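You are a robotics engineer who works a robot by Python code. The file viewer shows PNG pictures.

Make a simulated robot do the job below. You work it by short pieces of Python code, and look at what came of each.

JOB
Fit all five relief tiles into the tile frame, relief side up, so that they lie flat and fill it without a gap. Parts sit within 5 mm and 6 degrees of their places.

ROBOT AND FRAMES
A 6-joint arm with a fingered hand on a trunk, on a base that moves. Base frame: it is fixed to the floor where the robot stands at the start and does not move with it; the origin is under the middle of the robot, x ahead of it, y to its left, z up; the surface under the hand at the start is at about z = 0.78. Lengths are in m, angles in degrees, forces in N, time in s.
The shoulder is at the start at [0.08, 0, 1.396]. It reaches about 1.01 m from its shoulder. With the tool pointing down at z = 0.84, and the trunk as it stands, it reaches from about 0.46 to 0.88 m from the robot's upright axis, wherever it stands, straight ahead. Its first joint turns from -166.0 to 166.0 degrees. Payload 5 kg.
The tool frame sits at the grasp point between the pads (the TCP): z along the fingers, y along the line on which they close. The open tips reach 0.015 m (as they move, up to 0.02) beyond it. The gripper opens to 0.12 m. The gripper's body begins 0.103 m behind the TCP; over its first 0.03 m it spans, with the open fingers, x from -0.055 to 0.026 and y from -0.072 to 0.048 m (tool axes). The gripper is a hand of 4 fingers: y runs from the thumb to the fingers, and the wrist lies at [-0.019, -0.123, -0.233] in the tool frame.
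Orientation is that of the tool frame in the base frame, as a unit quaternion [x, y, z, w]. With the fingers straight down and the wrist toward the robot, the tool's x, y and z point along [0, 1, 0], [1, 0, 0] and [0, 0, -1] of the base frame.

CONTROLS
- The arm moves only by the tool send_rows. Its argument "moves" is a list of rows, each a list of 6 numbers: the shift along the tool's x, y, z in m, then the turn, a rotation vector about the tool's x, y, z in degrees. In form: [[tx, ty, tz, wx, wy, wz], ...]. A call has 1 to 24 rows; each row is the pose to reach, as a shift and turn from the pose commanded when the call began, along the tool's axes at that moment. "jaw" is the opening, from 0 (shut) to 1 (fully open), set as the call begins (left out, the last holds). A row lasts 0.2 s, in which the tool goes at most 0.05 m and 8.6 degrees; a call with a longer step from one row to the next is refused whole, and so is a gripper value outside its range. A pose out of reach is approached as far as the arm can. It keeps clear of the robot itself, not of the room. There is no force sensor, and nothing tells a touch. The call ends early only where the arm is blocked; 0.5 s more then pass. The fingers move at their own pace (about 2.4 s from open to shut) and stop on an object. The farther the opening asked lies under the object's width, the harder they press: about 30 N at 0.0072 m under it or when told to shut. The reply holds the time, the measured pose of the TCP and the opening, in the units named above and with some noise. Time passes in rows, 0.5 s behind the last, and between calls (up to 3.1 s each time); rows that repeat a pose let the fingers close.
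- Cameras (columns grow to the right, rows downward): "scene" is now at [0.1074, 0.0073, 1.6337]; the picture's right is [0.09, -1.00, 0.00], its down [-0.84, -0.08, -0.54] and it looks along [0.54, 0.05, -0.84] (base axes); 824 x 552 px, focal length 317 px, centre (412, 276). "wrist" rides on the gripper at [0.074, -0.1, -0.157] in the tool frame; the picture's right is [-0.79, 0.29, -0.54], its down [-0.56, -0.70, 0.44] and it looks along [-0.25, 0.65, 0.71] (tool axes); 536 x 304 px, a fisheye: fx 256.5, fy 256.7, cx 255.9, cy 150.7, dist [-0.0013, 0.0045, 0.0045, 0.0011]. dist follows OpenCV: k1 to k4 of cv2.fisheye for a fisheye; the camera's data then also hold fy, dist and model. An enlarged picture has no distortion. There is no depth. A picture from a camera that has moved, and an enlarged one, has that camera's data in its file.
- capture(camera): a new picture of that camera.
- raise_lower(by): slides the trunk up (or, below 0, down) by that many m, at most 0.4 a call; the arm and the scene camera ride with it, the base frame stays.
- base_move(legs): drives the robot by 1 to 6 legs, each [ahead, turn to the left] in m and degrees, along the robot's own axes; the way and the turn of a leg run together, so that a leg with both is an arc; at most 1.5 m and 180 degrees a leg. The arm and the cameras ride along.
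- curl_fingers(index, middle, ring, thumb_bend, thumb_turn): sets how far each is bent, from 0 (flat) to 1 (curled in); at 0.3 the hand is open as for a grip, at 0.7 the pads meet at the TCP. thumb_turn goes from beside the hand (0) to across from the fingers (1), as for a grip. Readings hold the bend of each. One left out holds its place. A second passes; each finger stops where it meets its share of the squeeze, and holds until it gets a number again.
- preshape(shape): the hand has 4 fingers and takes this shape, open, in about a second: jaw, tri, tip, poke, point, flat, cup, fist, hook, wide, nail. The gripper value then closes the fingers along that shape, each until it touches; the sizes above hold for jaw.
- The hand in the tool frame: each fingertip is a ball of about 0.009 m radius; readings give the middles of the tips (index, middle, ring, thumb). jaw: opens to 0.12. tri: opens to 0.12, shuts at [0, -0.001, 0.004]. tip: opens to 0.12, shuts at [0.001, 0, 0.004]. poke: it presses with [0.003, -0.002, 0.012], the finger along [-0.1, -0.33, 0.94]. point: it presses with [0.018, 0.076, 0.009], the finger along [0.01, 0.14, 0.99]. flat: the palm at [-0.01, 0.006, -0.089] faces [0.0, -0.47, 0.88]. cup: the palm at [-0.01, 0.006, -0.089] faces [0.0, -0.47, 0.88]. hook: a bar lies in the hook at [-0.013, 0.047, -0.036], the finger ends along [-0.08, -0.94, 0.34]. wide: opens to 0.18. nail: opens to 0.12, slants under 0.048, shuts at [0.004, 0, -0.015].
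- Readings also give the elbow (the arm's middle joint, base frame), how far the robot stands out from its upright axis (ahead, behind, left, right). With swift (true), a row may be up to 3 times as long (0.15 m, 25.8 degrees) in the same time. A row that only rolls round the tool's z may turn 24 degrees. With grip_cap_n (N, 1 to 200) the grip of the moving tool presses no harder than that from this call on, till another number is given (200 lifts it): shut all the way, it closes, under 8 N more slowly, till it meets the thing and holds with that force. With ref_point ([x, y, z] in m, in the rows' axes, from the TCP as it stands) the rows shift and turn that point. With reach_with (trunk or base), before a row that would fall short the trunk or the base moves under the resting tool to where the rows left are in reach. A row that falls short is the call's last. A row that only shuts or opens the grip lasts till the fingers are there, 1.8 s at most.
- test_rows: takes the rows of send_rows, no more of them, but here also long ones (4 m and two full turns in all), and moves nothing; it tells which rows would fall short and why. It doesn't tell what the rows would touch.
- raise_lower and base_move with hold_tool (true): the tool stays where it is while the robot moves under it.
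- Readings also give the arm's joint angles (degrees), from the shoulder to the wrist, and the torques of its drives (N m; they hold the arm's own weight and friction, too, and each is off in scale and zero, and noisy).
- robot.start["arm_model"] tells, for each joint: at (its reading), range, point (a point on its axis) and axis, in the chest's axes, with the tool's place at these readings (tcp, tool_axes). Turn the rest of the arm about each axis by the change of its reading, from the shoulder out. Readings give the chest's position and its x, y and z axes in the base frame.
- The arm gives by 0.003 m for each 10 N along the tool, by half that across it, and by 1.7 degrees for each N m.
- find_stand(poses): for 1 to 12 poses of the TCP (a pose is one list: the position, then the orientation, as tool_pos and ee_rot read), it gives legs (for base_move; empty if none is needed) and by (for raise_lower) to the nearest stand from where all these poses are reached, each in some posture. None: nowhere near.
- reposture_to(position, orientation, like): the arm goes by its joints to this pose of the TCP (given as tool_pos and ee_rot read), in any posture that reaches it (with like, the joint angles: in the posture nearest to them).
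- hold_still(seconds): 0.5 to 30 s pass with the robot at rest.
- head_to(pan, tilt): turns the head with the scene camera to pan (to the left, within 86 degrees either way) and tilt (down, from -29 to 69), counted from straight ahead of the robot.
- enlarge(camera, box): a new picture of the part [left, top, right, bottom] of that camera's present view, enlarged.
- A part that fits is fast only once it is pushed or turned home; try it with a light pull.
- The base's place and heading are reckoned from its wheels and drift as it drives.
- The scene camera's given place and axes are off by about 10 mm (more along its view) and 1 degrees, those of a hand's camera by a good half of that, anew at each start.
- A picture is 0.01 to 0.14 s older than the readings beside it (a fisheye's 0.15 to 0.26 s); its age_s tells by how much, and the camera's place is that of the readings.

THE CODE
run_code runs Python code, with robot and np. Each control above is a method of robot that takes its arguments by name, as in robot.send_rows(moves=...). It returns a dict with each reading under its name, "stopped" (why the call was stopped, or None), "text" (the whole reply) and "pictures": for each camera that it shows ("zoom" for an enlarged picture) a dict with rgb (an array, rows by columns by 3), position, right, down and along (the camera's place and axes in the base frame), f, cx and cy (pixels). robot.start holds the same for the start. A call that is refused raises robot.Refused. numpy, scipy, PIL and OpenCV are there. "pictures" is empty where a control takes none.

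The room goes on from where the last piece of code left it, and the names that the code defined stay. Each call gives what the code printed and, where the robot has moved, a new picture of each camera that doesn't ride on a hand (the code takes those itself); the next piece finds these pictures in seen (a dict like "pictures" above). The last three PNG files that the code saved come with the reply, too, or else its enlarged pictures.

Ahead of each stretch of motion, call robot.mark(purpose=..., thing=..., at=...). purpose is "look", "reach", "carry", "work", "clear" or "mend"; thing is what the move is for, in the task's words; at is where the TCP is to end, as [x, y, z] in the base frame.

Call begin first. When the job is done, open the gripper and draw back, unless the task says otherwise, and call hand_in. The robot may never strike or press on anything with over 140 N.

Request:
begin()

```text
The code runs in /workdir/runs/start0.
time: 0.0
tool_pos: [0.5924, -0.0688, 1.0102]
ee_rot: [0.707, 0.707, 0.001, 0.0]
opening: 0.1197
shape: jaw
bend: [0.3, 0.3, 0.3, 0.3, 0.97]
fingertips: [[0.0081, 0.0687, 0.0037], [-0.0143, 0.0686, 0.0052], [-0.0358, 0.0689, 0.0], [0.0007, -0.0697, 0.0021]]
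joint angles: [12.7, 15.3, 0.0, 123.4, 7.8, -102.3, -8.5]
joint torques: [-1.13, 15.58, -0.74, 7.31, 0.26, 1.08, 0.08]
elbow: [0.2215, -0.0313, 1.0137]
trunk travel left (down, up): [-0.675, 0.165]
robot x, y, heading: [-0.0012, -0.0009, 0.1]
stands out: [0.683, 0.296, 0.338, 0.338]
chest position: [-0.0004, -0.0005, 1.3971]
chest axes: [[1.0, 0.0, -0.0001], [0.0, 1.0, 0.0], [0.0001, 0.0, 1.0]]
head pan, tilt: [5.4, 57.5]
at 0 s; pictures: scene
```

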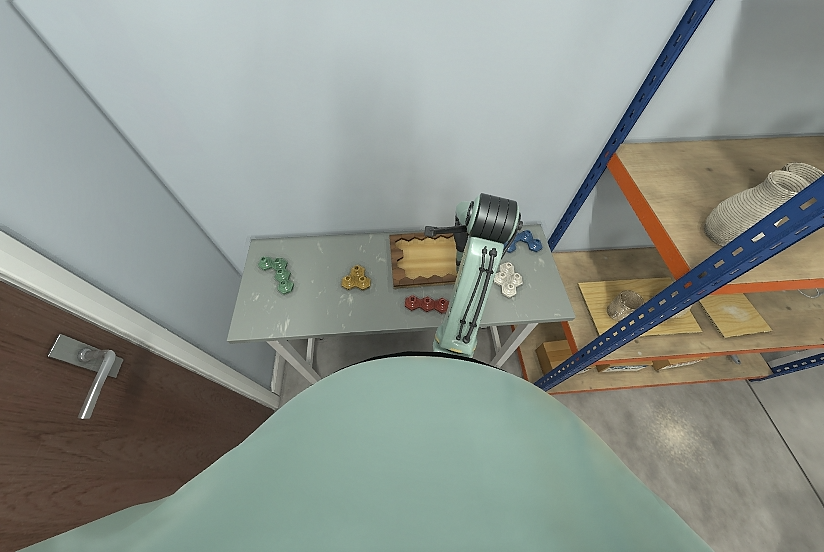

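```python
from PIL import Image
import json
print(robot.start.keys())
print(robot.start['arm_model'])
for k,v in robot.start['pictures'].items():
    print(k,{a:b for a,b in v.items() if a!='rgb'})
r=robot.enlarge(camera='scene',box=[375,215,495,325])
z1=r['pictures']['zoom']; Image.fromarray(z1['rgb']).save('z1.png')
print({a:b for a,b in z1.items() if a!='rgb'}, z1['rgb'].shape)
r=robot.enlarge(camera='scene',box=[240,230,390,320])
z2=r['pictures']['zoom']; Image.fromarray(z2['rgb']).save('z2.png')
r=robot.capture(camera='wrist')
w0=r['pictures']['wrist']; Image.fromarray(w0['rgb']).save('w0.png')
print({a:b for a,b in w0.items() if a!='rgb'})
```

```text
dict_keys(['stopped', 'text', 'time', 'tool_pos', 'ee_rot', 'opening', 'shape', 'bend', 'fingertips', 'joint angles', 'joint torques', 'elbow', 'trunk travel left (down, up)', 'robot x, y, heading', 'stands out', 'chest position', 'chest axes', 'head pan, tilt', 'pictures', 'arm_model'])
{'at': [12.71, 15.34, 0.0, 123.4, 7.78, -102.3, -8.51], 'range': [[-164.0, 164.0], [-66.0, 124.0], [0.0, 0.0], [2.0, 147.0], [-164.0, 164.0], [-115.0, 115.0], [-172.0, 172.0]], 'point': [[0.0799, 0.0, 0.1051], [0.0799, 0.0, 0.0001], [0.1114, -0.0071, -0.1177], [0.2214, -0.0319, -0.3823], [0.3197, -0.0541, -0.3261], [0.4684, -0.0876, -0.1523], [0.5105, -0.0876, -0.2082]], 'axis': [[0.0001, 0.0, -1.0], [-0.2201, -0.9755, 0.0], [0.0, 0.0, 0.0], [-0.2201, -0.9755, 0.0], [0.6433, -0.1451, 0.7517], [-0.1188, -0.9889, -0.0893], [0.6019, -0.0002, -0.7985]], 'slides': [False, False, False, False, False, False, False], 'tcp': [0.5914, -0.0682, -0.3853], 'tool_axes': [[0.0005, 1.0, 0.0002], [1.0, -0.0005, 0.0002], [0.0002, 0.0002, -1.0]]}
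scene {'position': array([0.1074, 0.0073, 1.6337]), 'right': array([ 0.0942, -0.9955,  0.    ]), 'down': array([-0.8394, -0.0794, -0.5377]), 'along': array([ 0.5353,  0.0507, -0.8431]), 'f': 316.8, 'cx': 412.0, 'cy': 276.0, 'age_s': 0.024}
wrist {'position': array([0.4909, 0.0059, 1.1681]), 'right': array([ 0.2879, -0.7903,  0.5408]), 'down': array([-0.7012, -0.5586, -0.443 ]), 'along': array([ 0.6522, -0.2517, -0.715 ]), 'f': 256.5, 'cx': 255.9, 'cy': 150.7, 'fy': 256.7, 'dist': array([-0.0013,  0.0045,  0.0045,  0.0011]), 'model': 'fisheye', 'age_s': 0.225}
{'position': array([0.1074, 0.0073, 1.6337]), 'right': array([ 0.0942, -0.9955,  0.    ]), 'down': array([-0.8394, -0.0794, -0.5377]), 'along': array([ 0.5353,  0.0507, -0.8431]), 'f': 1590.0, 'cx': 296.6, 'cy': 306.1, 'age_s': 0.024} (552, 824, 3)
{'position': array([0.4909, 0.0059, 1.1681]), 'right': array([ 0.2879, -0.7903,  0.5408]), 'down': array([-0.7012, -0.5586, -0.443 ]), 'along': array([ 0.6522, -0.2517, -0.715 ]), 'f': 256.5, 'cx': 255.9, 'cy': 150.7, 'fy': 256.7, 'dist': array([-0.0013,  0.0045,  0.0045,  0.0011]), 'model': 'fisheye', 'age_s': 0.225}
at 0 s; pictures: z1.png, z2.png, w0.png
```

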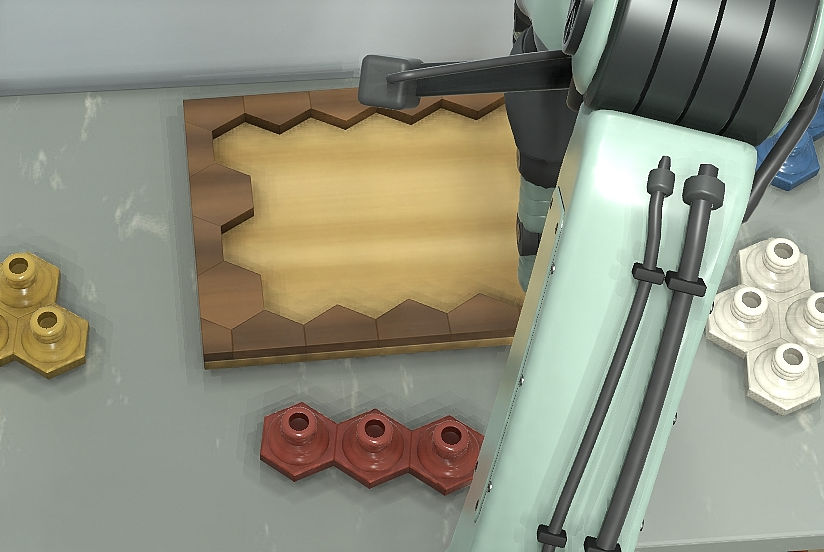

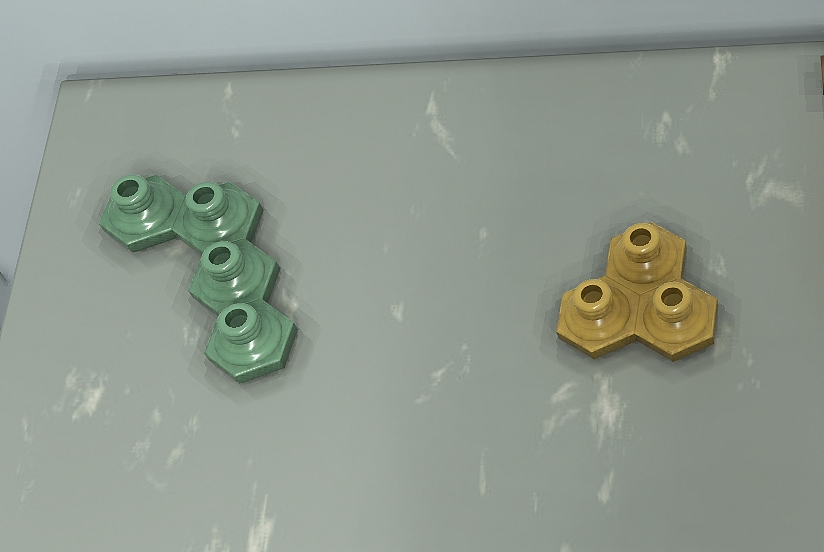

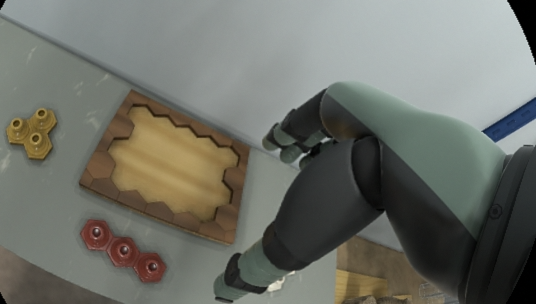

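```python
r=robot.enlarge(camera='scene',box=[470,215,590,305])
z3=r['pictures']['zoom']; Image.fromarray(z3['rgb']).save('z3.png')
r=robot.enlarge(camera='wrist',box=[60,80,270,255])
z4=r['pictures']['zoom']; Image.fromarray(z4['rgb']).save('z4.png')
print({a:b for a,b in z4.items() if a!='rgb'}, z4['rgb'].shape)
r=robot.enlarge(camera='wrist',box=[0,85,180,300])
z5=r['pictures']['zoom']; Image.fromarray(z5['rgb']).save('z5.png')
print({a:b for a,b in z5.items() if a!='rgb'}, z5['rgb'].shape)
```

```text
{'position': array([0.4909, 0.0059, 1.1681]), 'right': array([ 0.2879, -0.7903,  0.5408]), 'down': array([-0.7012, -0.5586, -0.443 ]), 'along': array([ 0.6522, -0.2517, -0.715 ]), 'f': 492.7, 'cx': 507.2, 'cy': 220.7, 'age_s': 0.225} (536, 536, 3)
{'position': array([0.4909, 0.0059, 1.1681]), 'right': array([ 0.2879, -0.7903,  0.5408]), 'down': array([-0.7012, -0.5586, -0.443 ]), 'along': array([ 0.6522, -0.2517, -0.715 ]), 'f': 210.3, 'cx': 450.8, 'cy': 84.8, 'age_s': 0.225} (536, 536, 3)
at 0 s; pictures: z3.png, z4.png, z5.png
```

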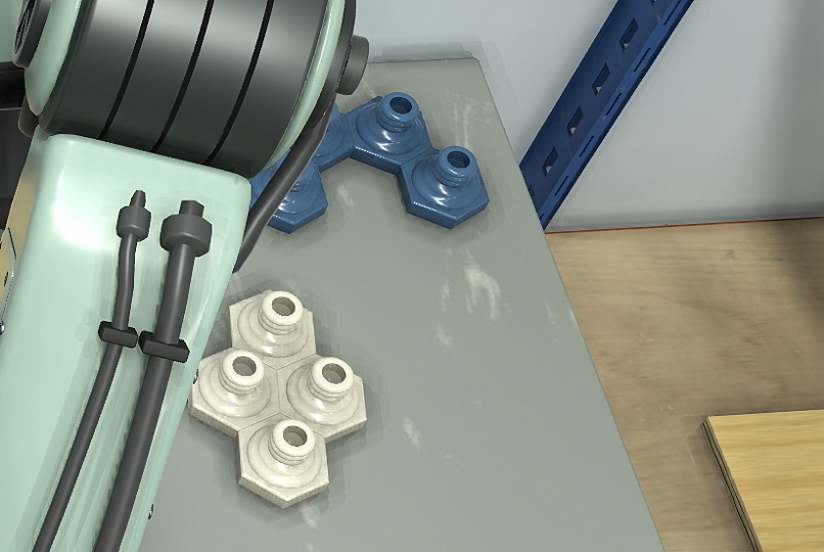

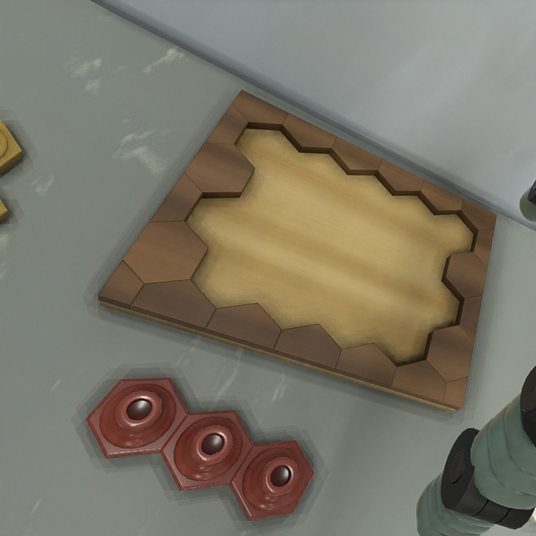

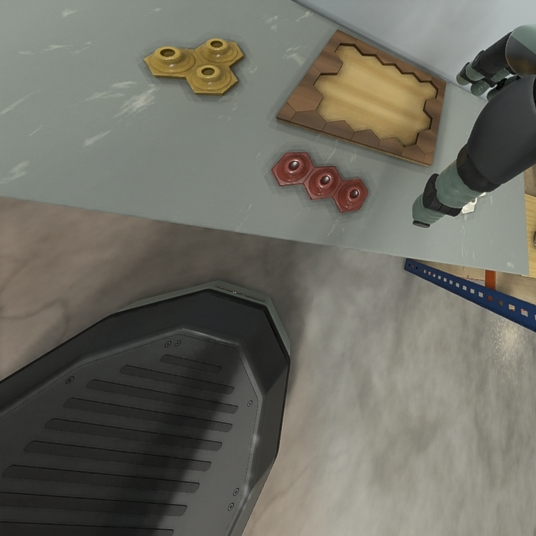

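```python
import cv2
from scipy.spatial.transform import Rotation as Rot
def proj(c,P):
    P=np.asarray(P,float); d=P-c['position']
    x=d@c['right']; y=d@c['down']; z=d@c['along']
    if c.get('model')=='fisheye':
        r=np.hypot(x,y); th=np.arctan2(r,z); k=c['dist']
        td=th*(1+k[0]*th**2+k[1]*th**4+k[2]*th**6+k[3]*th**8)
        s=td/np.maximum(r,1e-9)
        return np.stack([c['cx']+c['f']*x*s,c['cy']+c['fy']*y*s],-1)
    return np.stack([c['cx']+c['f']*x/z,c['cy']+c['f']*y/z],-1)
def ray(c,uv):
    uv=np.asarray(uv,float)
    x=(uv[...,0]-c['cx'])/c['f']; y=(uv[...,1]-c['cy'])/c.get('fy',c['f'])
    if c.get('model')=='fisheye':
        td=np.hypot(x,y); th=td.copy(); k=c['dist']
        for _ in range(8):
            th=td/(1+k[0]*th**2+k[1]*th**4+k[2]*th**6+k[3]*th**8)
        s=np.tan(th)/np.maximum(td,1e-9); x=x*s; y=y*s
    d=x[...,None]*c['right']+y[...,None]*c['down']+c['along']
    return d/np.linalg.norm(d,axis=-1,keepdims=True)
def bp(c,uv,z):
    d=ray(c,uv); t=(z-c['position'][2])/d[...,2]
    return c['position']+d*t[...,None]
def ortho(c,z,x0,x1,y0,y1,res=0.0005):
    xs=np.arange(x1,x0,-res); ys=np.arange(y1,y0,-res)
    X,Y=np.meshgrid(xs,ys,indexing='ij')
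    uv=proj(c,np.stack([X,Y,np.full_like(X,z)],-1)).astype(np.float32)
    return cv2.remap(c['rgb'],uv[...,0],uv[...,1],cv2.INTER_CUBIC)
def tri(cs,uvs):
    A=np.zeros((3,3));b=np.zeros(3)
    for c,uv in zip(cs,uvs):
        d=ray(c,np.array(uv,float)); M=np.eye(3)-np.outer(d,d); A+=M; b+=M@c['position']
    return np.linalg.solve(A,b)
a=ortho(z1,0.795,0.45,0.85,-0.2,0.25,0.0005); b=ortho(z4,0.795,0.45,0.85,-0.2,0.25,0.0005)
Image.fromarray(a).save('a.png'); Image.fromarray(b).save('b.png')
for n,p,q in [('FL',(184,100),(241,91)),('NL',(204,361),(99,297)),('red1',(298,421),(140,408)),('red2',(374,428),(213,443)),('red3',(451,436),(283,476))]:
    P=tri([z1,z4],[p,q]); print(n,P.round(4),proj(z1,P)-p,proj(z4,P)-q)
```

```text
FL [0.7941 0.1483 0.7864] [ 2.16451415 13.32696686] [ 3.74554974 -9.73604378]
NL [0.5815 0.1029 0.8127] [8.18893691 5.20107655] [-5.9979499  -8.42793622]
red1 [0.5355 0.0426 0.8368] [7.71051624 1.86500954] [-7.62991941 -5.09635084]
red2 [5.341e-01 7.000e-04 8.406e-01] [5.58124604 0.09508858] [-5.81596817 -2.30042644]
red3 [ 0.5338 -0.0418  0.8402] [ 3.90767382 -0.83027007] [-4.2295367  -0.67483195]
at 0 s; pictures: a.png, b.png
```

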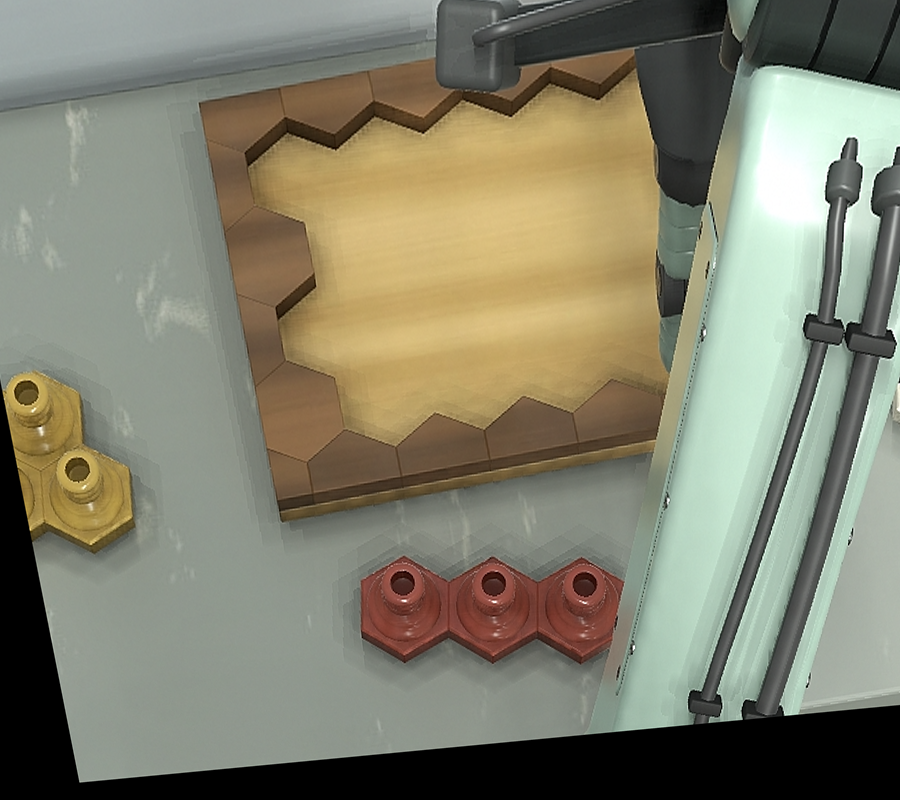

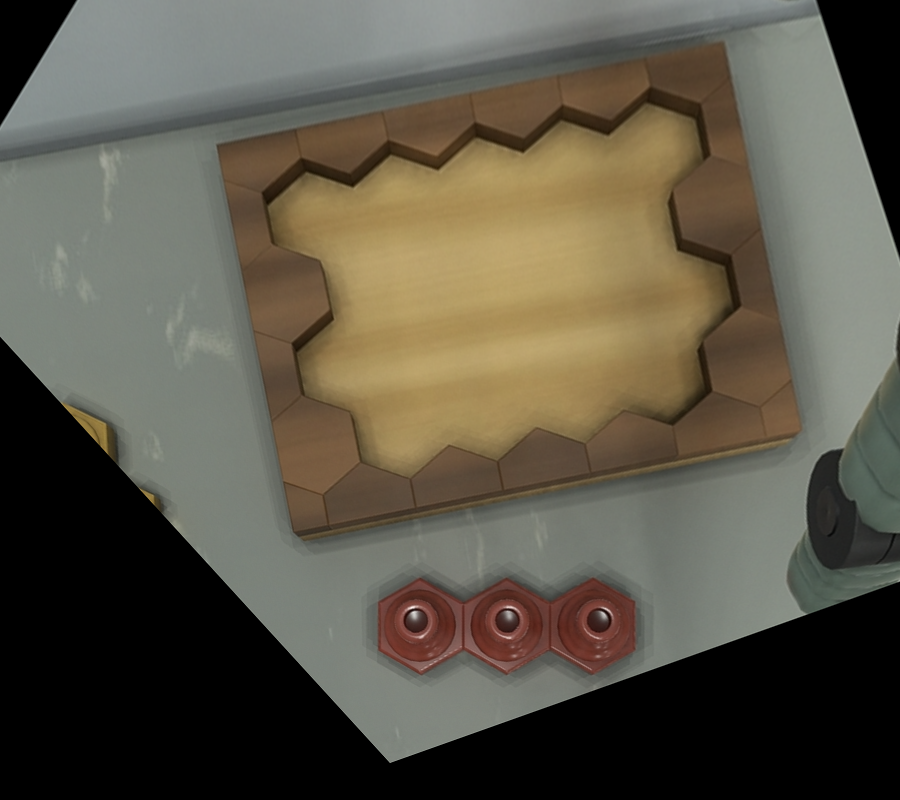

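```python
def zoom(cam,box,name=None):
    r=robot.enlarge(camera=cam,box=box); z=r['pictures']['zoom']
    if name: Image.fromarray(z['rgb']).save(name)
    return z
zg=zoom('scene',[245,250,311,298],'zg.png')
zy=zoom('scene',[326,258,386,298],'zy.png')
zw=zoom('scene',[478,255,544,303],'zw.png')
print(zg['f'],zy['f'],zw['f'])
```

```text
3643.7 4351.4 3643.7
at 0 s; pictures: zg.png, zy.png, zw.png
```

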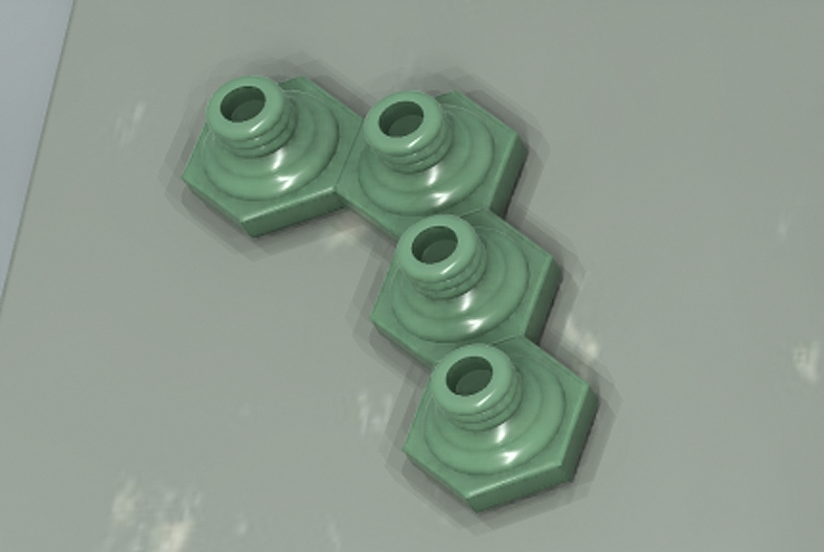

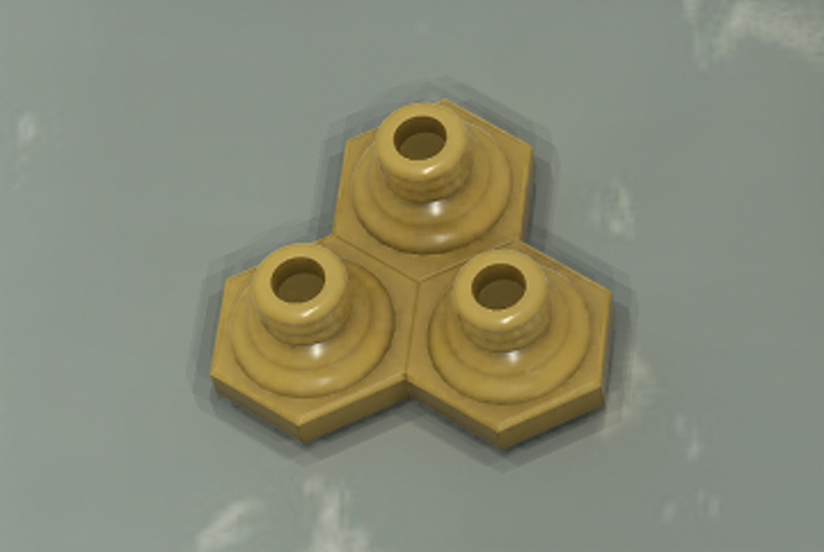

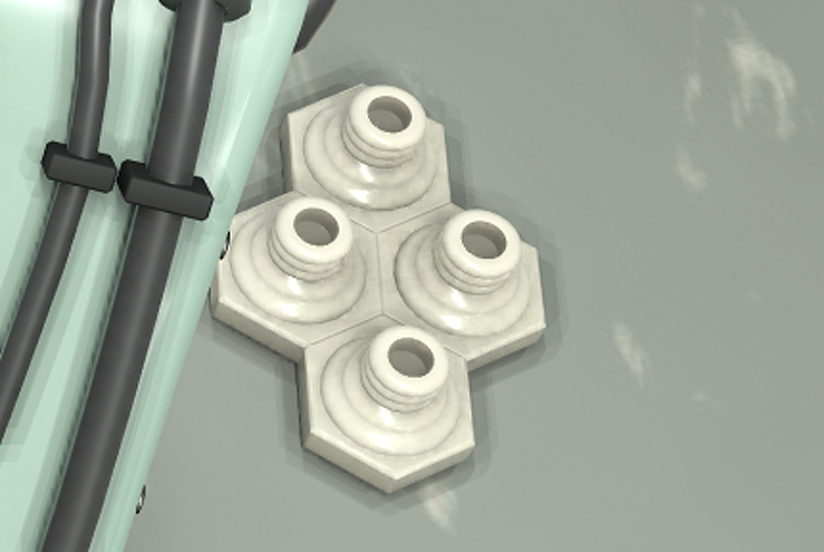

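```python
zt=0.79
def height(c,uv,xy):
    d=ray(c,np.array(uv,float)); p=c['position']
    t=((np.array(xy)-p[:2])@d[:2])/(d[:2]@d[:2]); return p+t*d
# yellow lower right hex corners (top face)
cor=bp(zy,[(417,282),(521,241),(612,292),(601,385),(499,432),(408,373)],zt); cen=cor.mean(0); print(cen, np.linalg.norm(cor-cen,axis=1))
print('knobtop',height(zy,(499,286),cen[:2]))
print('bottom',height(zy,(503,449),cor[4,:2]))
cor=bp(zw,[(303,347),(383,316),(467,360),(474,445),(393,479),(308,432)],zt); cen=cor.mean(0); print(cen, np.linalg.norm(cor-cen,axis=1))
print('knobtop',height(zw,(410,357),cen[:2]))
print('bottom',height(zw,(389,493),cor[4,:2]))
ZK=0.818
K={}
K['green']=bp(zg,[(243,104),(401,119),(435,245),(469,376)],ZK)
K['yellow']=bp(zy,[(420,138),(298,279),(499,286)],ZK)
K['white']=bp(zw,[(389,115),(316,227),(484,240),(410,357)],ZK)
K['red']=bp(z1,[(298,421),(374,428),(451,436)],ZK)
K['blue']=bp(z3,[(400,104),(458,159)],ZK)
for k,v in K.items(): print(k,v[:,:2].round(4).tolist(), np.linalg.norm(np.diff(v,axis=0),axis=1).round(4))
print('knob dia',np.linalg.norm(np.diff(bp(zy,[(452,292),(547,292)],ZK-0.003),axis=0)))
Image.fromarray(ortho(z3,0.79,0.55,0.9,-0.45,-0.1,0.0005)).save('a.png')
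s0=robot.start['pictures']['scene']
Image.fromarray(ortho(s0,0.78,0.3,1.0,-0.6,0.7,0.001)).save('b.png')
```

```text
[0.60591162 0.20769935 0.79      ] [0.02627899 0.02495871 0.02505681 0.02562047 0.0258379  0.02444319]
knobtop [0.60600553 0.20746544 0.81023441]
bottom [0.58012664 0.20560877 0.7824214 ]
[ 0.62239559 -0.24324337  0.79      ] [0.02545037 0.02517443 0.02566879 0.0253085  0.02545745 0.02557917]
knobtop [ 0.62218802 -0.24366914  0.81077975]
bottom [ 0.59658316 -0.24352211  0.78307744]
green [[0.6443, 0.5303], [0.6435, 0.4855], [0.6041, 0.4631], [0.5649, 0.4412]] [0.0449 0.0453 0.0449]
yellow [[0.6386, 0.2304], [0.5989, 0.2502], [0.6013, 0.2056]] [0.0443 0.0447]
white [[0.6944, -0.2413], [0.656, -0.2195], [0.6561, -0.2637], [0.6177, -0.2415]] [0.0442 0.0442 0.0443]
red [[0.5465, 0.0481], [0.546, 0.0038], [0.545, -0.0409]] [0.0443 0.0447]
blue [[0.8362, -0.3142], [0.8002, -0.3412]] [0.045]
knob dia 0.021064791112140362
at 0 s; pictures: a.png, b.png
```

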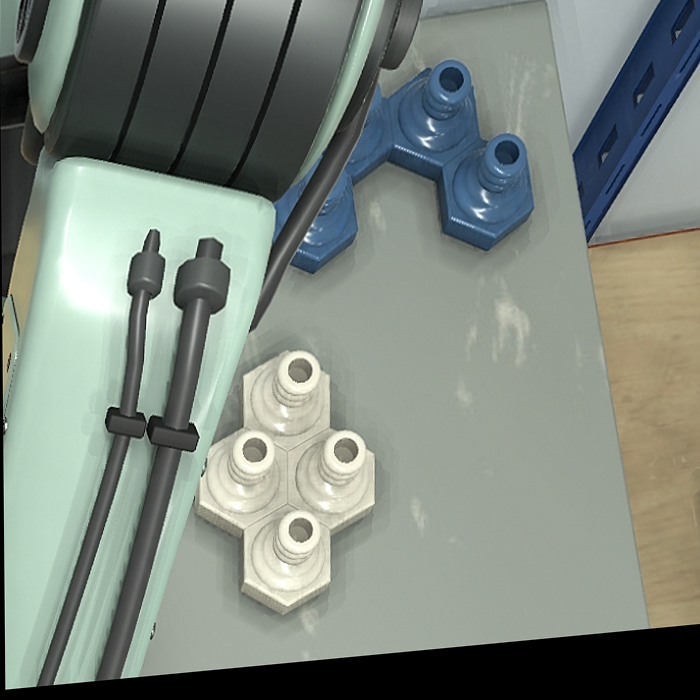

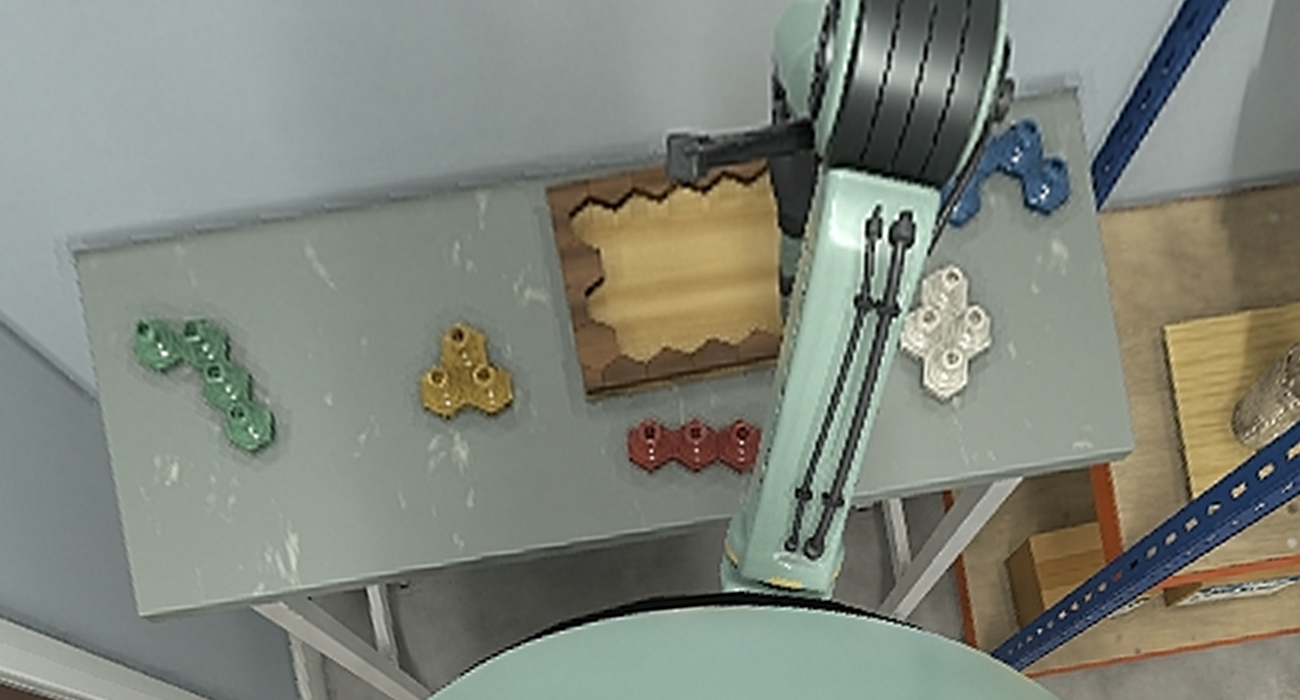

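```python
import itertools
ZK=0.8105
K['green']=bp(zg,[(243,104),(401,119),(435,245),(469,376)],ZK)
K['yellow']=bp(zy,[(420,138),(298,279),(499,286)],ZK)
K['white']=bp(zw,[(389,115),(316,227),(484,240),(410,357)],ZK)
K['red']=bp(z1,[(298,421),(374,428),(451,436)],ZK)
b2=bp(z3,[(458,159),(400,104)],ZK)
def R2(a): a=np.radians(a); return np.array([[np.cos(a),-np.sin(a)],[np.sin(a),np.cos(a)]])
d=(b2[1]-b2[0])[:2]; p3=b2[1,:2]+R2(60)@d; p4=p3+R2(120)@d
K['blue']=np.array([b2[0],b2[1],[*p3,ZK],[*p4,ZK]])
print(K['blue'], proj(z3,K['blue']-[0,0,0.02]))
# frame cells in unit pitch; frame axes: X far, Y left ; row 0 is far, col 0 is left
cells={}
for r_,n in enumerate([5,4,5,4]):
    for c_ in range(n):
        cells[(r_,c_)]=np.array([(1.5-r_)*np.sqrt(3)/2,(n-1)/2-c_])
keys=list(cells); CP=np.array([cells[k] for k in keys])
FA=10.8
place={}
for n,v in K.items():
    p=v[:,:2]-v[0,:2]; p=p/0.045
    a0=np.degrees(np.arctan2(p[1,1],p[1,0]))
    L=[]
    for k in range(6):
        rot=90+60*k-a0
        q=p@R2(rot).T
        for i in range(18):
            qq=q+CP[i]; D=np.linalg.norm(qq[:,None]-CP[None],axis=2)
            if D.min(1).max()<0.25: L.append((tuple(D.argmin(1)),(rot+FA+180)%360-180))
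    place[n]=L
names=list(K); sols=[]
def rec(i,used,cur):
    if i==5: sols.append(list(cur)); return
    seen_=set()
    for idx,rot in place[names[i]]:
        s=frozenset(idx)
        if s in seen_ or s&used: continue
        seen_.add(s); rec(i+1,used|s,cur+[s])
rec(0,frozenset(),[])
print(len(sols))
for s in sols:
    lab={}
    for n,c_ in zip(names,s):
        for i in c_: lab[keys[i]]=n[0].upper()
    for r_,n in enumerate([5,4,5,4]): print((' ' if n==4 else '')+' '.join(lab[(r_,c_)] for c_ in range(n)))
    print({n:[round(rot) for idx,rot in place[n] if frozenset(idx)==c_] for n,c_ in zip(names,s)})
```

```text
[[ 0.80657007 -0.3444353   0.8105    ]
 [ 0.84285809 -0.31716192  0.8105    ]
 [ 0.83738266 -0.27209888  0.8105    ]
 [ 0.79561921 -0.25430923  0.8105    ]] [[445.7387229  181.89391101]
 [388.87153319 127.30354673]
 [308.2032212  128.97611624]
 [281.22416101 185.37256303]]
1
Y Y R R R
 Y G G G
B G B W W
 B B W W
{'green': [72], 'yellow': [-53, 67, -173], 'white': [-50, 130], 'red': [-169, 11], 'blue': [-176]}
at 0 s; pictures: none, as the robot has not moved
```

```python
za=zoom('scene',[230,290,420,420],'za.png')
zb=zoom('scene',[500,100,740,330],'zb.png')
zc=zoom('scene',[0,0,330,420],'zc.png')
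```

```text
at 0 s; pictures: za.png, zb.png, zc.png
```

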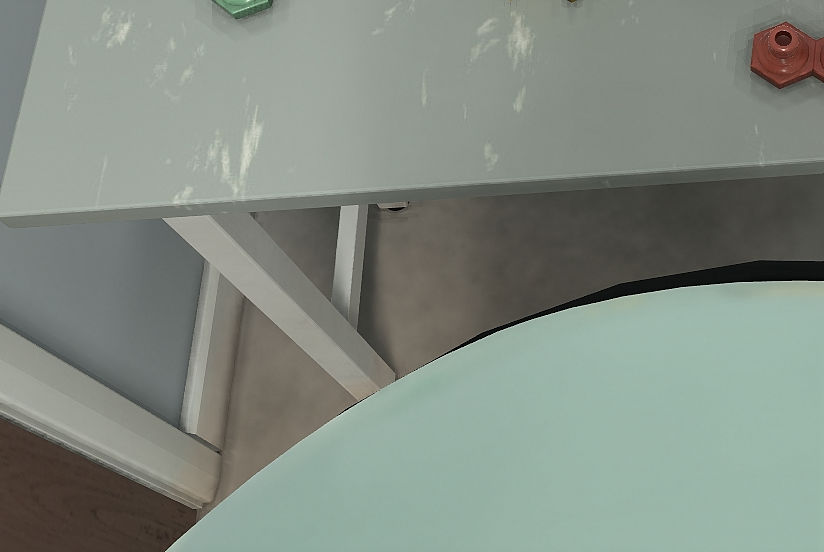

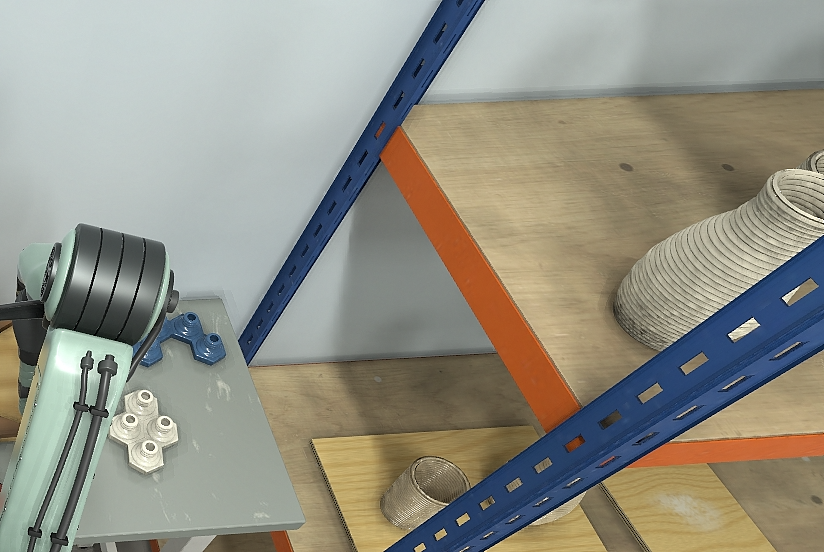

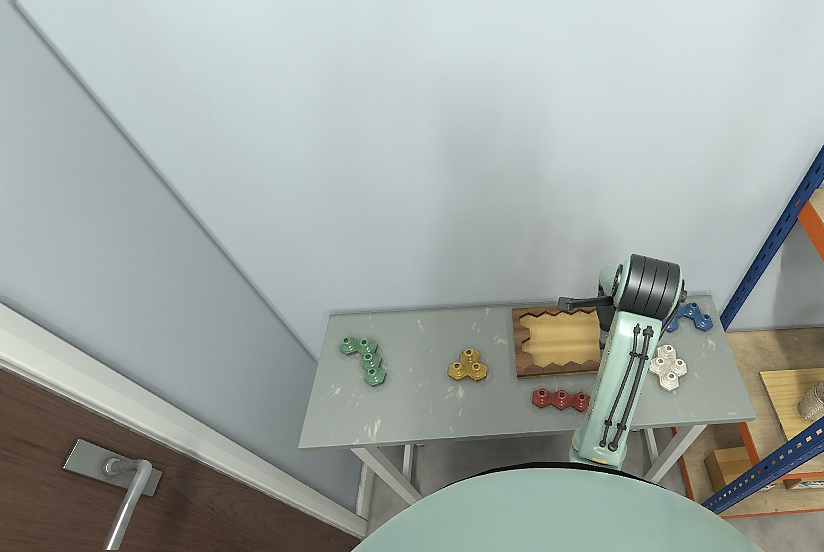

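```python
print('left wall floor',bp(za,[(245,300),(222,450)],0.0))
print('corner dir',bp(zc,[(20,5),(310,352)],0.9)); 
print('post rear dir',bp(zb,[(448,0),(240,345),(485,0),(250,362)],0.9))
print('post front dir',bp(zb,[(824,238),(390,550)],0.9))
print('table corners',bp(s0,[(251,239),(228,340),(575,317),(540,224)],0.78))
for z in (0.9,1.0,1.1,1.2): print(z,bp(zb,[(382,155),(400,128),(578,408),(545,432)],z)[:,:2].round(3).tolist())
AM=robot.start['arm_model']
q0=np.array(AM['at']); PT=np.array(AM['point']); AX=np.array(AM['axis']); T0=np.array(AM['tcp']); RT0=np.array(AM['tool_axes']).T
JR=np.array(AM['range'])
def fk(q,full=False):
    R=np.eye(3); t=np.zeros(3); pts=[]
    for i in range(7):
        pts.append(R@PT[i]+t)
        if i==2: continue
        Ri=Rot.from_rotvec(AX[i]/np.linalg.norm(AX[i])*np.radians(q[i]-q0[i])).as_matrix()
        t=R@(PT[i]-Ri@PT[i])+t; R=R@Ri
    return (R@T0+t,R@RT0,np.array(pts)) if full else (R@T0+t,R@RT0)
def Rpsi(psi):
    a=np.radians(psi); y=np.array([np.cos(a),np.sin(a),0]); z=np.array([0,0,-1.]); return np.stack([np.cross(y,z),y,z],1)
from scipy.optimize import least_squares
def ik(p,R,qi,chest=(0,0,1.397)):
    idx=[0,1,3,4,5,6]
    def f(x):
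        q=np.zeros(7); q[idx]=x; P,Rr=fk(q)
        return np.r_[(P+chest-p)*10,Rot.from_matrix(Rr@R.T).as_rotvec()]
    s=least_squares(f,np.array(qi,float)[idx]); q=np.zeros(7); q[idx]=s.x
    return q,np.linalg.norm(s.fun)
def okq(q): return all(JR[i,0]<=q[i]<=JR[i,1] for i in (0,1,3,4,5,6))
for name,p in [('frame',(0.68,0.03,0.81)),('blue',(0.83,-0.28,0.81)),('green',(0.62,0.47,0.81))]:
    print(name)
    for sg in (1,-1):
        q=q0.copy()
        for psi in range(0,151,30):
            q,e=ik(np.array(p),Rpsi(sg*psi),q); pts=fk(q,True)[2]+[0,0,1.397]
            print(sg*psi,q.round(0),round(e,3),okq(q),'elbow',pts[3].round(2),'wrist',pts[5].round(2))
```

```text
left wall floor [[0.56024296 0.71325207 0.        ]
 [0.3857217  0.68556452 0.        ]]
corner dir [[2.29848054 2.63582801 0.9       ]
 [0.55375014 0.54362445 0.9       ]]
post rear dir [[ 1.54658941 -0.80922574  0.9       ]
 [ 0.7228203  -0.33665337  0.9       ]
 [ 1.55276678 -0.87450781  0.9       ]
 [ 0.69751026 -0.34511566  0.9       ]]
post front dir [[ 0.98422917 -1.14874907  0.9       ]
 [ 0.46394811 -0.45443311  0.9       ]]
table corners [[ 0.74793489  0.6264247   0.78      ]
 [ 0.38637838  0.55703107  0.78      ]
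 [ 0.55182462 -0.43398871  0.78      ]
 [ 0.91167648 -0.37552014  0.78      ]]
0.9 [[1.104, -0.594], [1.171, -0.636], [0.666, -0.714], [0.628, -0.664]]
1.0 [[0.968, -0.512], [1.026, -0.548], [0.589, -0.616], [0.557, -0.573]]
1.1 [[0.833, -0.43], [0.881, -0.46], [0.513, -0.517], [0.486, -0.481]]
1.2 [[0.697, -0.348], [0.736, -0.373], [0.437, -0.419], [0.415, -0.39]]
frame
0 [ -1.  14.   0.  88.  -1. -65.   1.] 0.0 True elbow [0.22 0.   1.01] wrist [0.56 0.01 1.04]
30 [  5.  18.   0.  82.  22. -70. -38.] 0.0 True elbow [ 0.24 -0.02  1.02] wrist [ 0.58 -0.05  1.04]
60 [  9.  27.   0.  68.  35. -81. -70.] 0.0 True elbow [ 0.3  -0.03  1.05] wrist [ 0.64 -0.09  1.04]
90 [   9.   40.    0.   45.   37.  -91. -100.] 0.0 True elbow [ 0.37 -0.04  1.11] wrist [ 0.7  -0.09  1.04]
120 [   6.   57.    0.   12.   29.  -89. -131.] 0.061 True elbow [ 0.44 -0.04  1.21] wrist [ 0.74 -0.06  1.05]
150 [   1.   58.    0.   12.   17.  -94. -154.] 0.171 True elbow [ 0.45 -0.01  1.21] wrist [ 0.75 -0.01  1.06]
0 [ -1.  14.   0.  88.  -1. -65.   1.] 0.0 True elbow [0.22 0.   1.01] wrist [0.56 0.01 1.04]
-30 [ -9.  16.   0.  85. -23. -72.  40.] 0.0 True elbow [0.23 0.02 1.02] wrist [0.56 0.07 1.04]
-60 [-14.  23.   0.  74. -35. -86.  72.] 0.0 True elbow [0.27 0.05 1.04] wrist [0.6  0.13 1.04]
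-90 [-15.  34.   0.  56. -36. -99. 102.] 0.0 True elbow [0.33 0.07 1.08] wrist [0.66 0.15 1.04]
-120 [-13.  54.   0.  18. -26. -98. 135.] 0.0 True elbow [0.42 0.08 1.19] wrist [0.72 0.15 1.04]
-150 [ -9.  58.   0.  12. -13. -97. 159.] 0.136 True elbow [0.44 0.06 1.21] wrist [0.74 0.1  1.06]
blue
0 [ 25.  56.   0.  12.  25. -29. -41.] 0.154 True elbow [ 0.41 -0.15  1.2 ] wrist [ 0.68 -0.27  1.04]
30 [ 27.  56.   0.  12.  41. -36. -80.] 0.341 True elbow [ 0.4  -0.16  1.2 ] wrist [ 0.67 -0.29  1.04]
60 [  27.   57.    0.   12.   41.  -44. -106.] 0.55 True elbow [ 0.4  -0.16  1.21] wrist [ 0.67 -0.3   1.05]
90 [  26.   58.    0.   12.   34.  -52. -129.] 0.734 True elbow [ 0.41 -0.16  1.21] wrist [ 0.69 -0.29  1.06]
120 [  23.   59.    0.   12.   22.  -58. -152.] 0.863 True elbow [ 0.42 -0.15  1.22] wrist [ 0.7  -0.27  1.07]
150 [  21.   59.    0.   12.    6.  -62. -175.] 0.91 False elbow [ 0.43 -0.13  1.22] wrist [ 0.72 -0.24  1.08]
0 [ 25.  56.   0.  12.  25. -29. -41.] 0.154 True elbow [ 0.41 -0.15  1.2 ] wrist [ 0.68 -0.27  1.04]
-30 [ 20.  56.   0.  12. -12. -29.  18.] 0.071 True elbow [ 0.42 -0.13  1.2 ] wrist [ 0.7  -0.23  1.04]
-60 [ 16.  56.   0.  12. -37. -38.  67.] 0.16 True elbow [ 0.42 -0.1   1.2 ] wrist [ 0.71 -0.18  1.04]
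-90 [ 14.  56.   0.  12. -41. -47.  96.] 0.349 True elbow [ 0.43 -0.09  1.2 ] wrist [ 0.72 -0.16  1.04]
-120 [ 14.  57.   0.  12. -35. -55. 118.] 0.557 True elbow [ 0.43 -0.09  1.21] wrist [ 0.72 -0.16  1.05]
-150 [ 15.  58.   0.  12. -24. -60. 139.] 0.74 True elbow [ 0.43 -0.1   1.21] wrist [ 0.73 -0.18  1.06]
green
0 [-47.  37.   0.  51. -29. -64.  55.] 0.0 True elbow [0.27 0.2  1.1 ] wrist [0.5  0.45 1.04]
30 [-41.  32.   0.  59.  -8. -55.  14.] 0.0 True elbow [0.27 0.17 1.07] wrist [0.52 0.39 1.04]
60 [-36.  36.   0.  53.  18. -55. -30.] 0.0 True elbow [0.3  0.16 1.09] wrist [0.58 0.35 1.04]
90 [-32.  51.   0.  23.  37. -59. -74.] 0.0 True elbow [0.37 0.18 1.17] wrist [0.64 0.35 1.04]
120 [ -32.   57.    0.   12.   39.  -62. -103.] 0.207 True elbow [0.39 0.19 1.21] wrist [0.65 0.35 1.05]
150 [ -34.   58.    0.   12.   33.  -68. -126.] 0.399 True elbow [0.38 0.2  1.22] wrist [0.64 0.37 1.06]
0 [-47.  37.   0.  51. -29. -64.  55.] 0.0 True elbow [0.27 0.2  1.1 ] wrist [0.5  0.45 1.04]
-30 [-50.  56.   0.  12. -40. -66.  96.] 0.016 True elbow [0.31 0.28 1.2 ] wrist [0.5  0.51 1.04]
-60 [-50.  57.   0.  12. -34. -72. 119.] 0.236 True elbow [0.31 0.28 1.21] wrist [0.51 0.51 1.05]
-90 [-48.  58.   0.  12. -23. -77. 141.] 0.422 True elbow [0.33 0.27 1.22] wrist [0.53 0.5  1.07]
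-120 [-45.  60.   0.  12.  -9. -78. 164.] 0.546 True elbow [0.34 0.26 1.22] wrist [0.56 0.48 1.08]
-150 [-41.  60.   0.  12.   7. -77. 188.] 0.585 False elbow [0.36 0.24 1.23] wrist [0.6  0.45 1.08]
at 0 s; pictures: none, as the robot has not moved
```

```python
LOG=[]
def show(r,keys=('time','tool_pos','opening','bend','fingertips','joint angles','stopped')):
    print({k:(np.round(r[k],4).tolist() if k not in('stopped',) else r[k]) for k in keys if k in r})
    R=Rot.from_quat(r['ee_rot']).as_matrix(); print('psi',np.degrees(np.arctan2(R[1,1],R[0,1])).round(2),'tooldown',R[:,2].round(4))
robot.mark(purpose='reach',thing='red relief tile',at=[0.545,0.0,0.812])
r=robot.preshape(shape='tri'); show(r)
r=robot.capture(camera='wrist'); print(r.keys()); w1=r['pictures']['wrist']
im=cv2.resize(w1['rgb'],None,fx=2,fy=2,interpolation=cv2.INTER_CUBIC)
Image.fromarray(im).save('w.png'); print(r['text'])
```

```text
{'time': 0.9, 'tool_pos': [0.5923, -0.0688, 1.0103], 'opening': 0.1187, 'bend': [0.31, 0.3, 0.94, 0.3, 0.97], 'fingertips': [[0.0109, 0.0676, 0.004], [-0.0109, 0.069, 0.0051], [-0.0334, -0.0089, -0.0632], [0.0007, -0.0695, 0.0015]], 'joint angles': [12.7, 15.3, 0.0, 123.4, 7.8, -102.3, -8.5], 'stopped': None}
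psi -0.0 tooldown [ 0.0014  0.0014 -1.    ]
dict_keys(['stopped', 'text', 'taken', 'pictures'])
taken
at 1 s; pictures: scene, w.png
```

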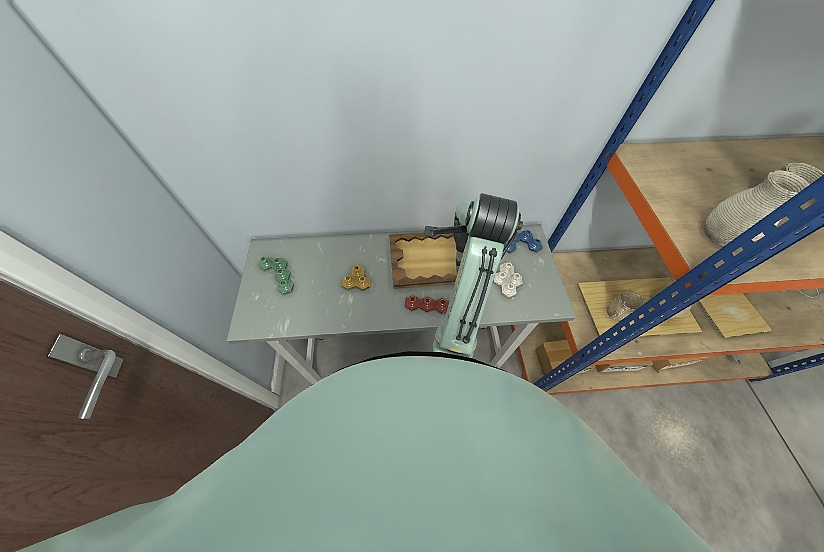

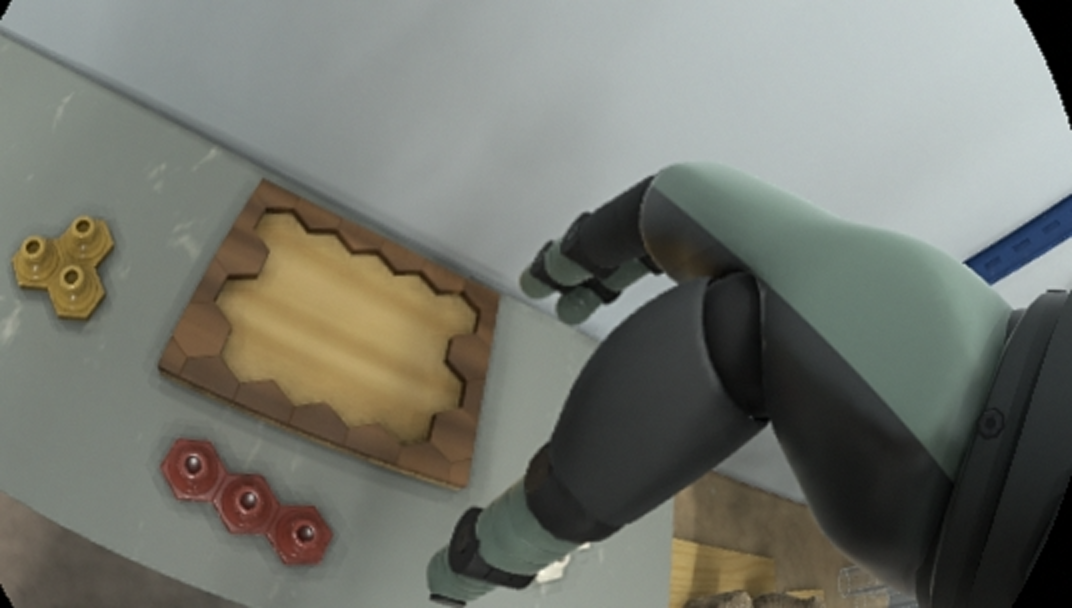

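```python
import pickle
last=r0=None
def pose(r): return np.array(r['tool_pos'],float),Rot.from_quat(r['ee_rot']).as_matrix()
st=robot.start
def camrel(c,r):
    p,R=pose(r); Rc=np.stack([c['right'],c['down'],c['along']],1)
    return R.T@(c['position']-p),R.T@Rc
print(camrel(w0,st)); print(camrel(w1,st)); print(w1['position'],w0['position'])
zf=zoom('wrist',[230,110,330,180]); zth=zoom('wrist',[195,240,285,304])
tips=np.array([[0.0109, 0.0676, 0.004], [-0.0109, 0.069, 0.0051],[0.0007, -0.0695, 0.0015]])
p,R=pose(st)
def drawball(im,c,P,rad=0.009,col=(255,0,0)):
    d=P-c['position']; d/=np.linalg.norm(d); a=np.cross(d,[0,0,1.]); a/=np.linalg.norm(a); b=np.cross(d,a)
    t=np.linspace(0,2*np.pi,40); uv=proj(c,P+rad*(np.outer(np.cos(t),a)+np.outer(np.sin(t),b)))
    cv2.polylines(im,[np.round(uv*16).astype(np.int32)],True,col,1,cv2.LINE_AA,4)
ims=[]
for c in (zf,zth):
    im=c['rgb'].copy()
    for t in tips: drawball(im,c,p+R@t)
    ims.append(im); print(im.shape,c['f'])
Image.fromarray(ims[0]).save('a.png');Image.fromarray(ims[1]).save('b.png')
```

```text
(array([ 0.07492336, -0.10127664, -0.15793759]), array([[-0.78953458, -0.55922533, -0.25271172],
       [ 0.28866542, -0.70182533,  0.65118828],
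       [-0.54150953,  0.44121722,  0.71556505]]))
(array([ 0.07492351, -0.10137649, -0.15803773]), array([[-0.78953429, -0.55902533, -0.25301143],
       [ 0.28836571, -0.70192533,  0.65128857],
       [-0.54170995,  0.44121736,  0.71536476]]))
[0.4908 0.0059 1.1682] [0.4909 0.0059 1.1681]
(536, 536, 3) 1333.9
(536, 536, 3) 1319.0
at 1 s; pictures: a.png, b.png
```

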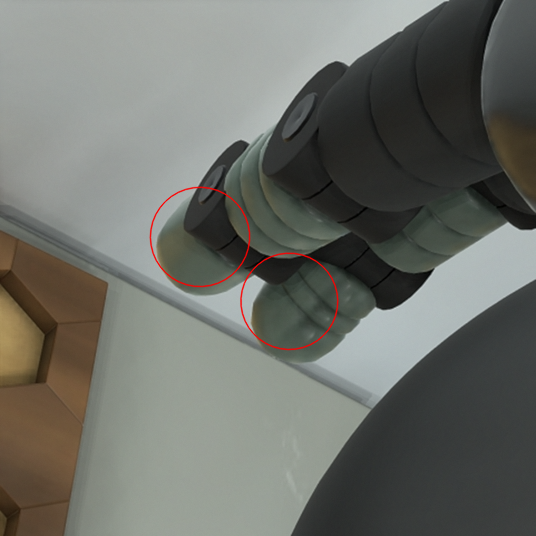

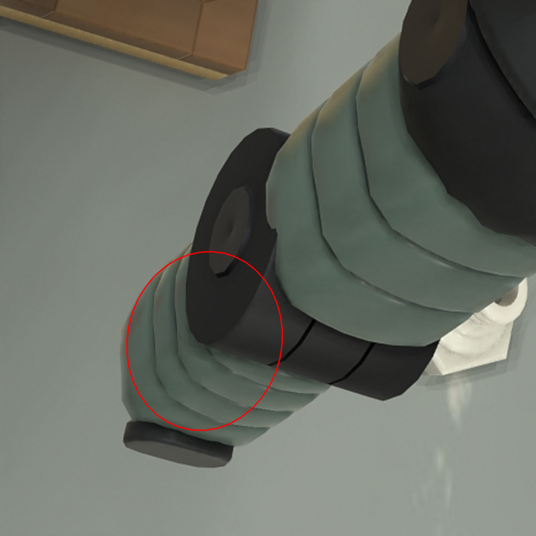

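```python
V={}   # saved views
V['s_frame0']=z1; V['s_y0']=zy; V['s_g0']=zg; V['s_w0']=zw; V['s_b0']=z3
V['w0_frame']=zoom('wrist',[75,85,255,250]); V['w0_red']=zoom('wrist',[75,210,175,290]); V['w0_yel']=zoom('wrist',[0,100,64,166])
V['s_frame0b']=zoom('scene',[384,228,464,318])
last=st
def psi_of(R): return np.degrees(np.arctan2(R[1,1],R[0,1]))
def rows_for(wps,vmax=0.04,wmax=7.5,nmin=2,cur=None,smooth=True):
    """wps: list of (pos,psi); smooth path from the present pose"""
    p0,R0=pose(last if cur is None else cur); ps0=psi_of(R0)
    W=np.array([[*p0,ps0]]+[[*p,a] for p,a in wps],float)
    cost=lambda D: np.maximum(np.linalg.norm(D[:,:3],axis=1)/vmax,np.abs(D[:,3])/wmax)+1e-6
    if smooth and len(W)>2:
        for _ in range(3):   # corner cutting
            Q=[W[0]]
            for a,b in zip(W[:-1],W[1:]): Q+= [0.75*a+0.25*b,0.25*a+0.75*b]
            W=np.array(Q+[W[-1]])
    s=np.r_[0,np.cumsum(cost(np.diff(W,axis=0)))]
    n=max(nmin,int(np.ceil(s[-1]+1.5)))
    k=np.arange(n)+0.5; ramp=min(2.0,n/2); v=np.minimum(1,np.minimum(k,n-k)/ramp); u=np.cumsum(v)/v.sum()*s[-1]
    P=np.stack([np.interp(u,s,W[:,j]) for j in range(4)],1)
    tilt0=Rot.from_matrix(Rpsi(ps0).T@R0).as_rotvec()
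    rows=[]
    for i,w in enumerate(P):
        Ri=Rpsi(w[3])@Rot.from_rotvec(tilt0*(1-u[i]/s[-1])).as_matrix()
        rows.append([*(R0.T@(w[:3]-p0)),*np.degrees(Rot.from_matrix(R0.T@Ri).as_rotvec())])
    return [[float(x) for x in r_] for r_ in rows],P
def go(wps,jaw=None,test=True,**kw):
    global last
    extra={k:kw.pop(k) for k in ('grip_cap_n','reach_with') if k in kw}
    rows,P=rows_for(wps,**kw)
    if jaw is not None: extra['jaw']=jaw
    last=robot.send_rows(moves=rows,**extra); show(last); return last
rows,P=rows_for([((0.540,0.0,0.875),-60)]); print(len(rows)); print(robot.test_rows(moves=rows)['text'])
robot.mark(purpose='reach',thing='red relief tile',at=[0.540,0.0,0.812])
r=go([((0.540,0.0,0.875),-60)],jaw=0.24)
print(r['pictures'].keys())
w=robot.capture(camera='wrist')['pictures']['wrist']; V['w1']=w
Image.fromarray(cv2.resize(w['rgb'],None,fx=2,fy=2,interpolation=cv2.INTER_CUBIC)).save('w.png')
```

```text
10
every row is in reach
fingertips at the last pose, as now bent (base frame): [[0.582, -0.053, 0.871], [0.564, -0.065, 0.87], [0.506, -0.009, 0.938], [0.504, 0.061, 0.873]]
{'time': 3.4, 'tool_pos': [0.5389, -0.0001, 0.8755], 'opening': 0.0286, 'bend': [0.6, 0.6, 0.95, 0.61, 1.0], 'fingertips': [[0.0107, 0.0242, 0.0053], [-0.0124, 0.0235, 0.0051], [-0.0327, -0.0081, -0.0645], [0.0007, -0.0238, 0.0033]], 'joint angles': [-14.5, 4.6, 0.0, 111.5, -36.5, -101.7, 62.1], 'stopped': None}
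psi -59.87 tooldown [ 0.001  -0.0039 -1.    ]
dict_keys([])
at 3 s; pictures: scene, w.png
```

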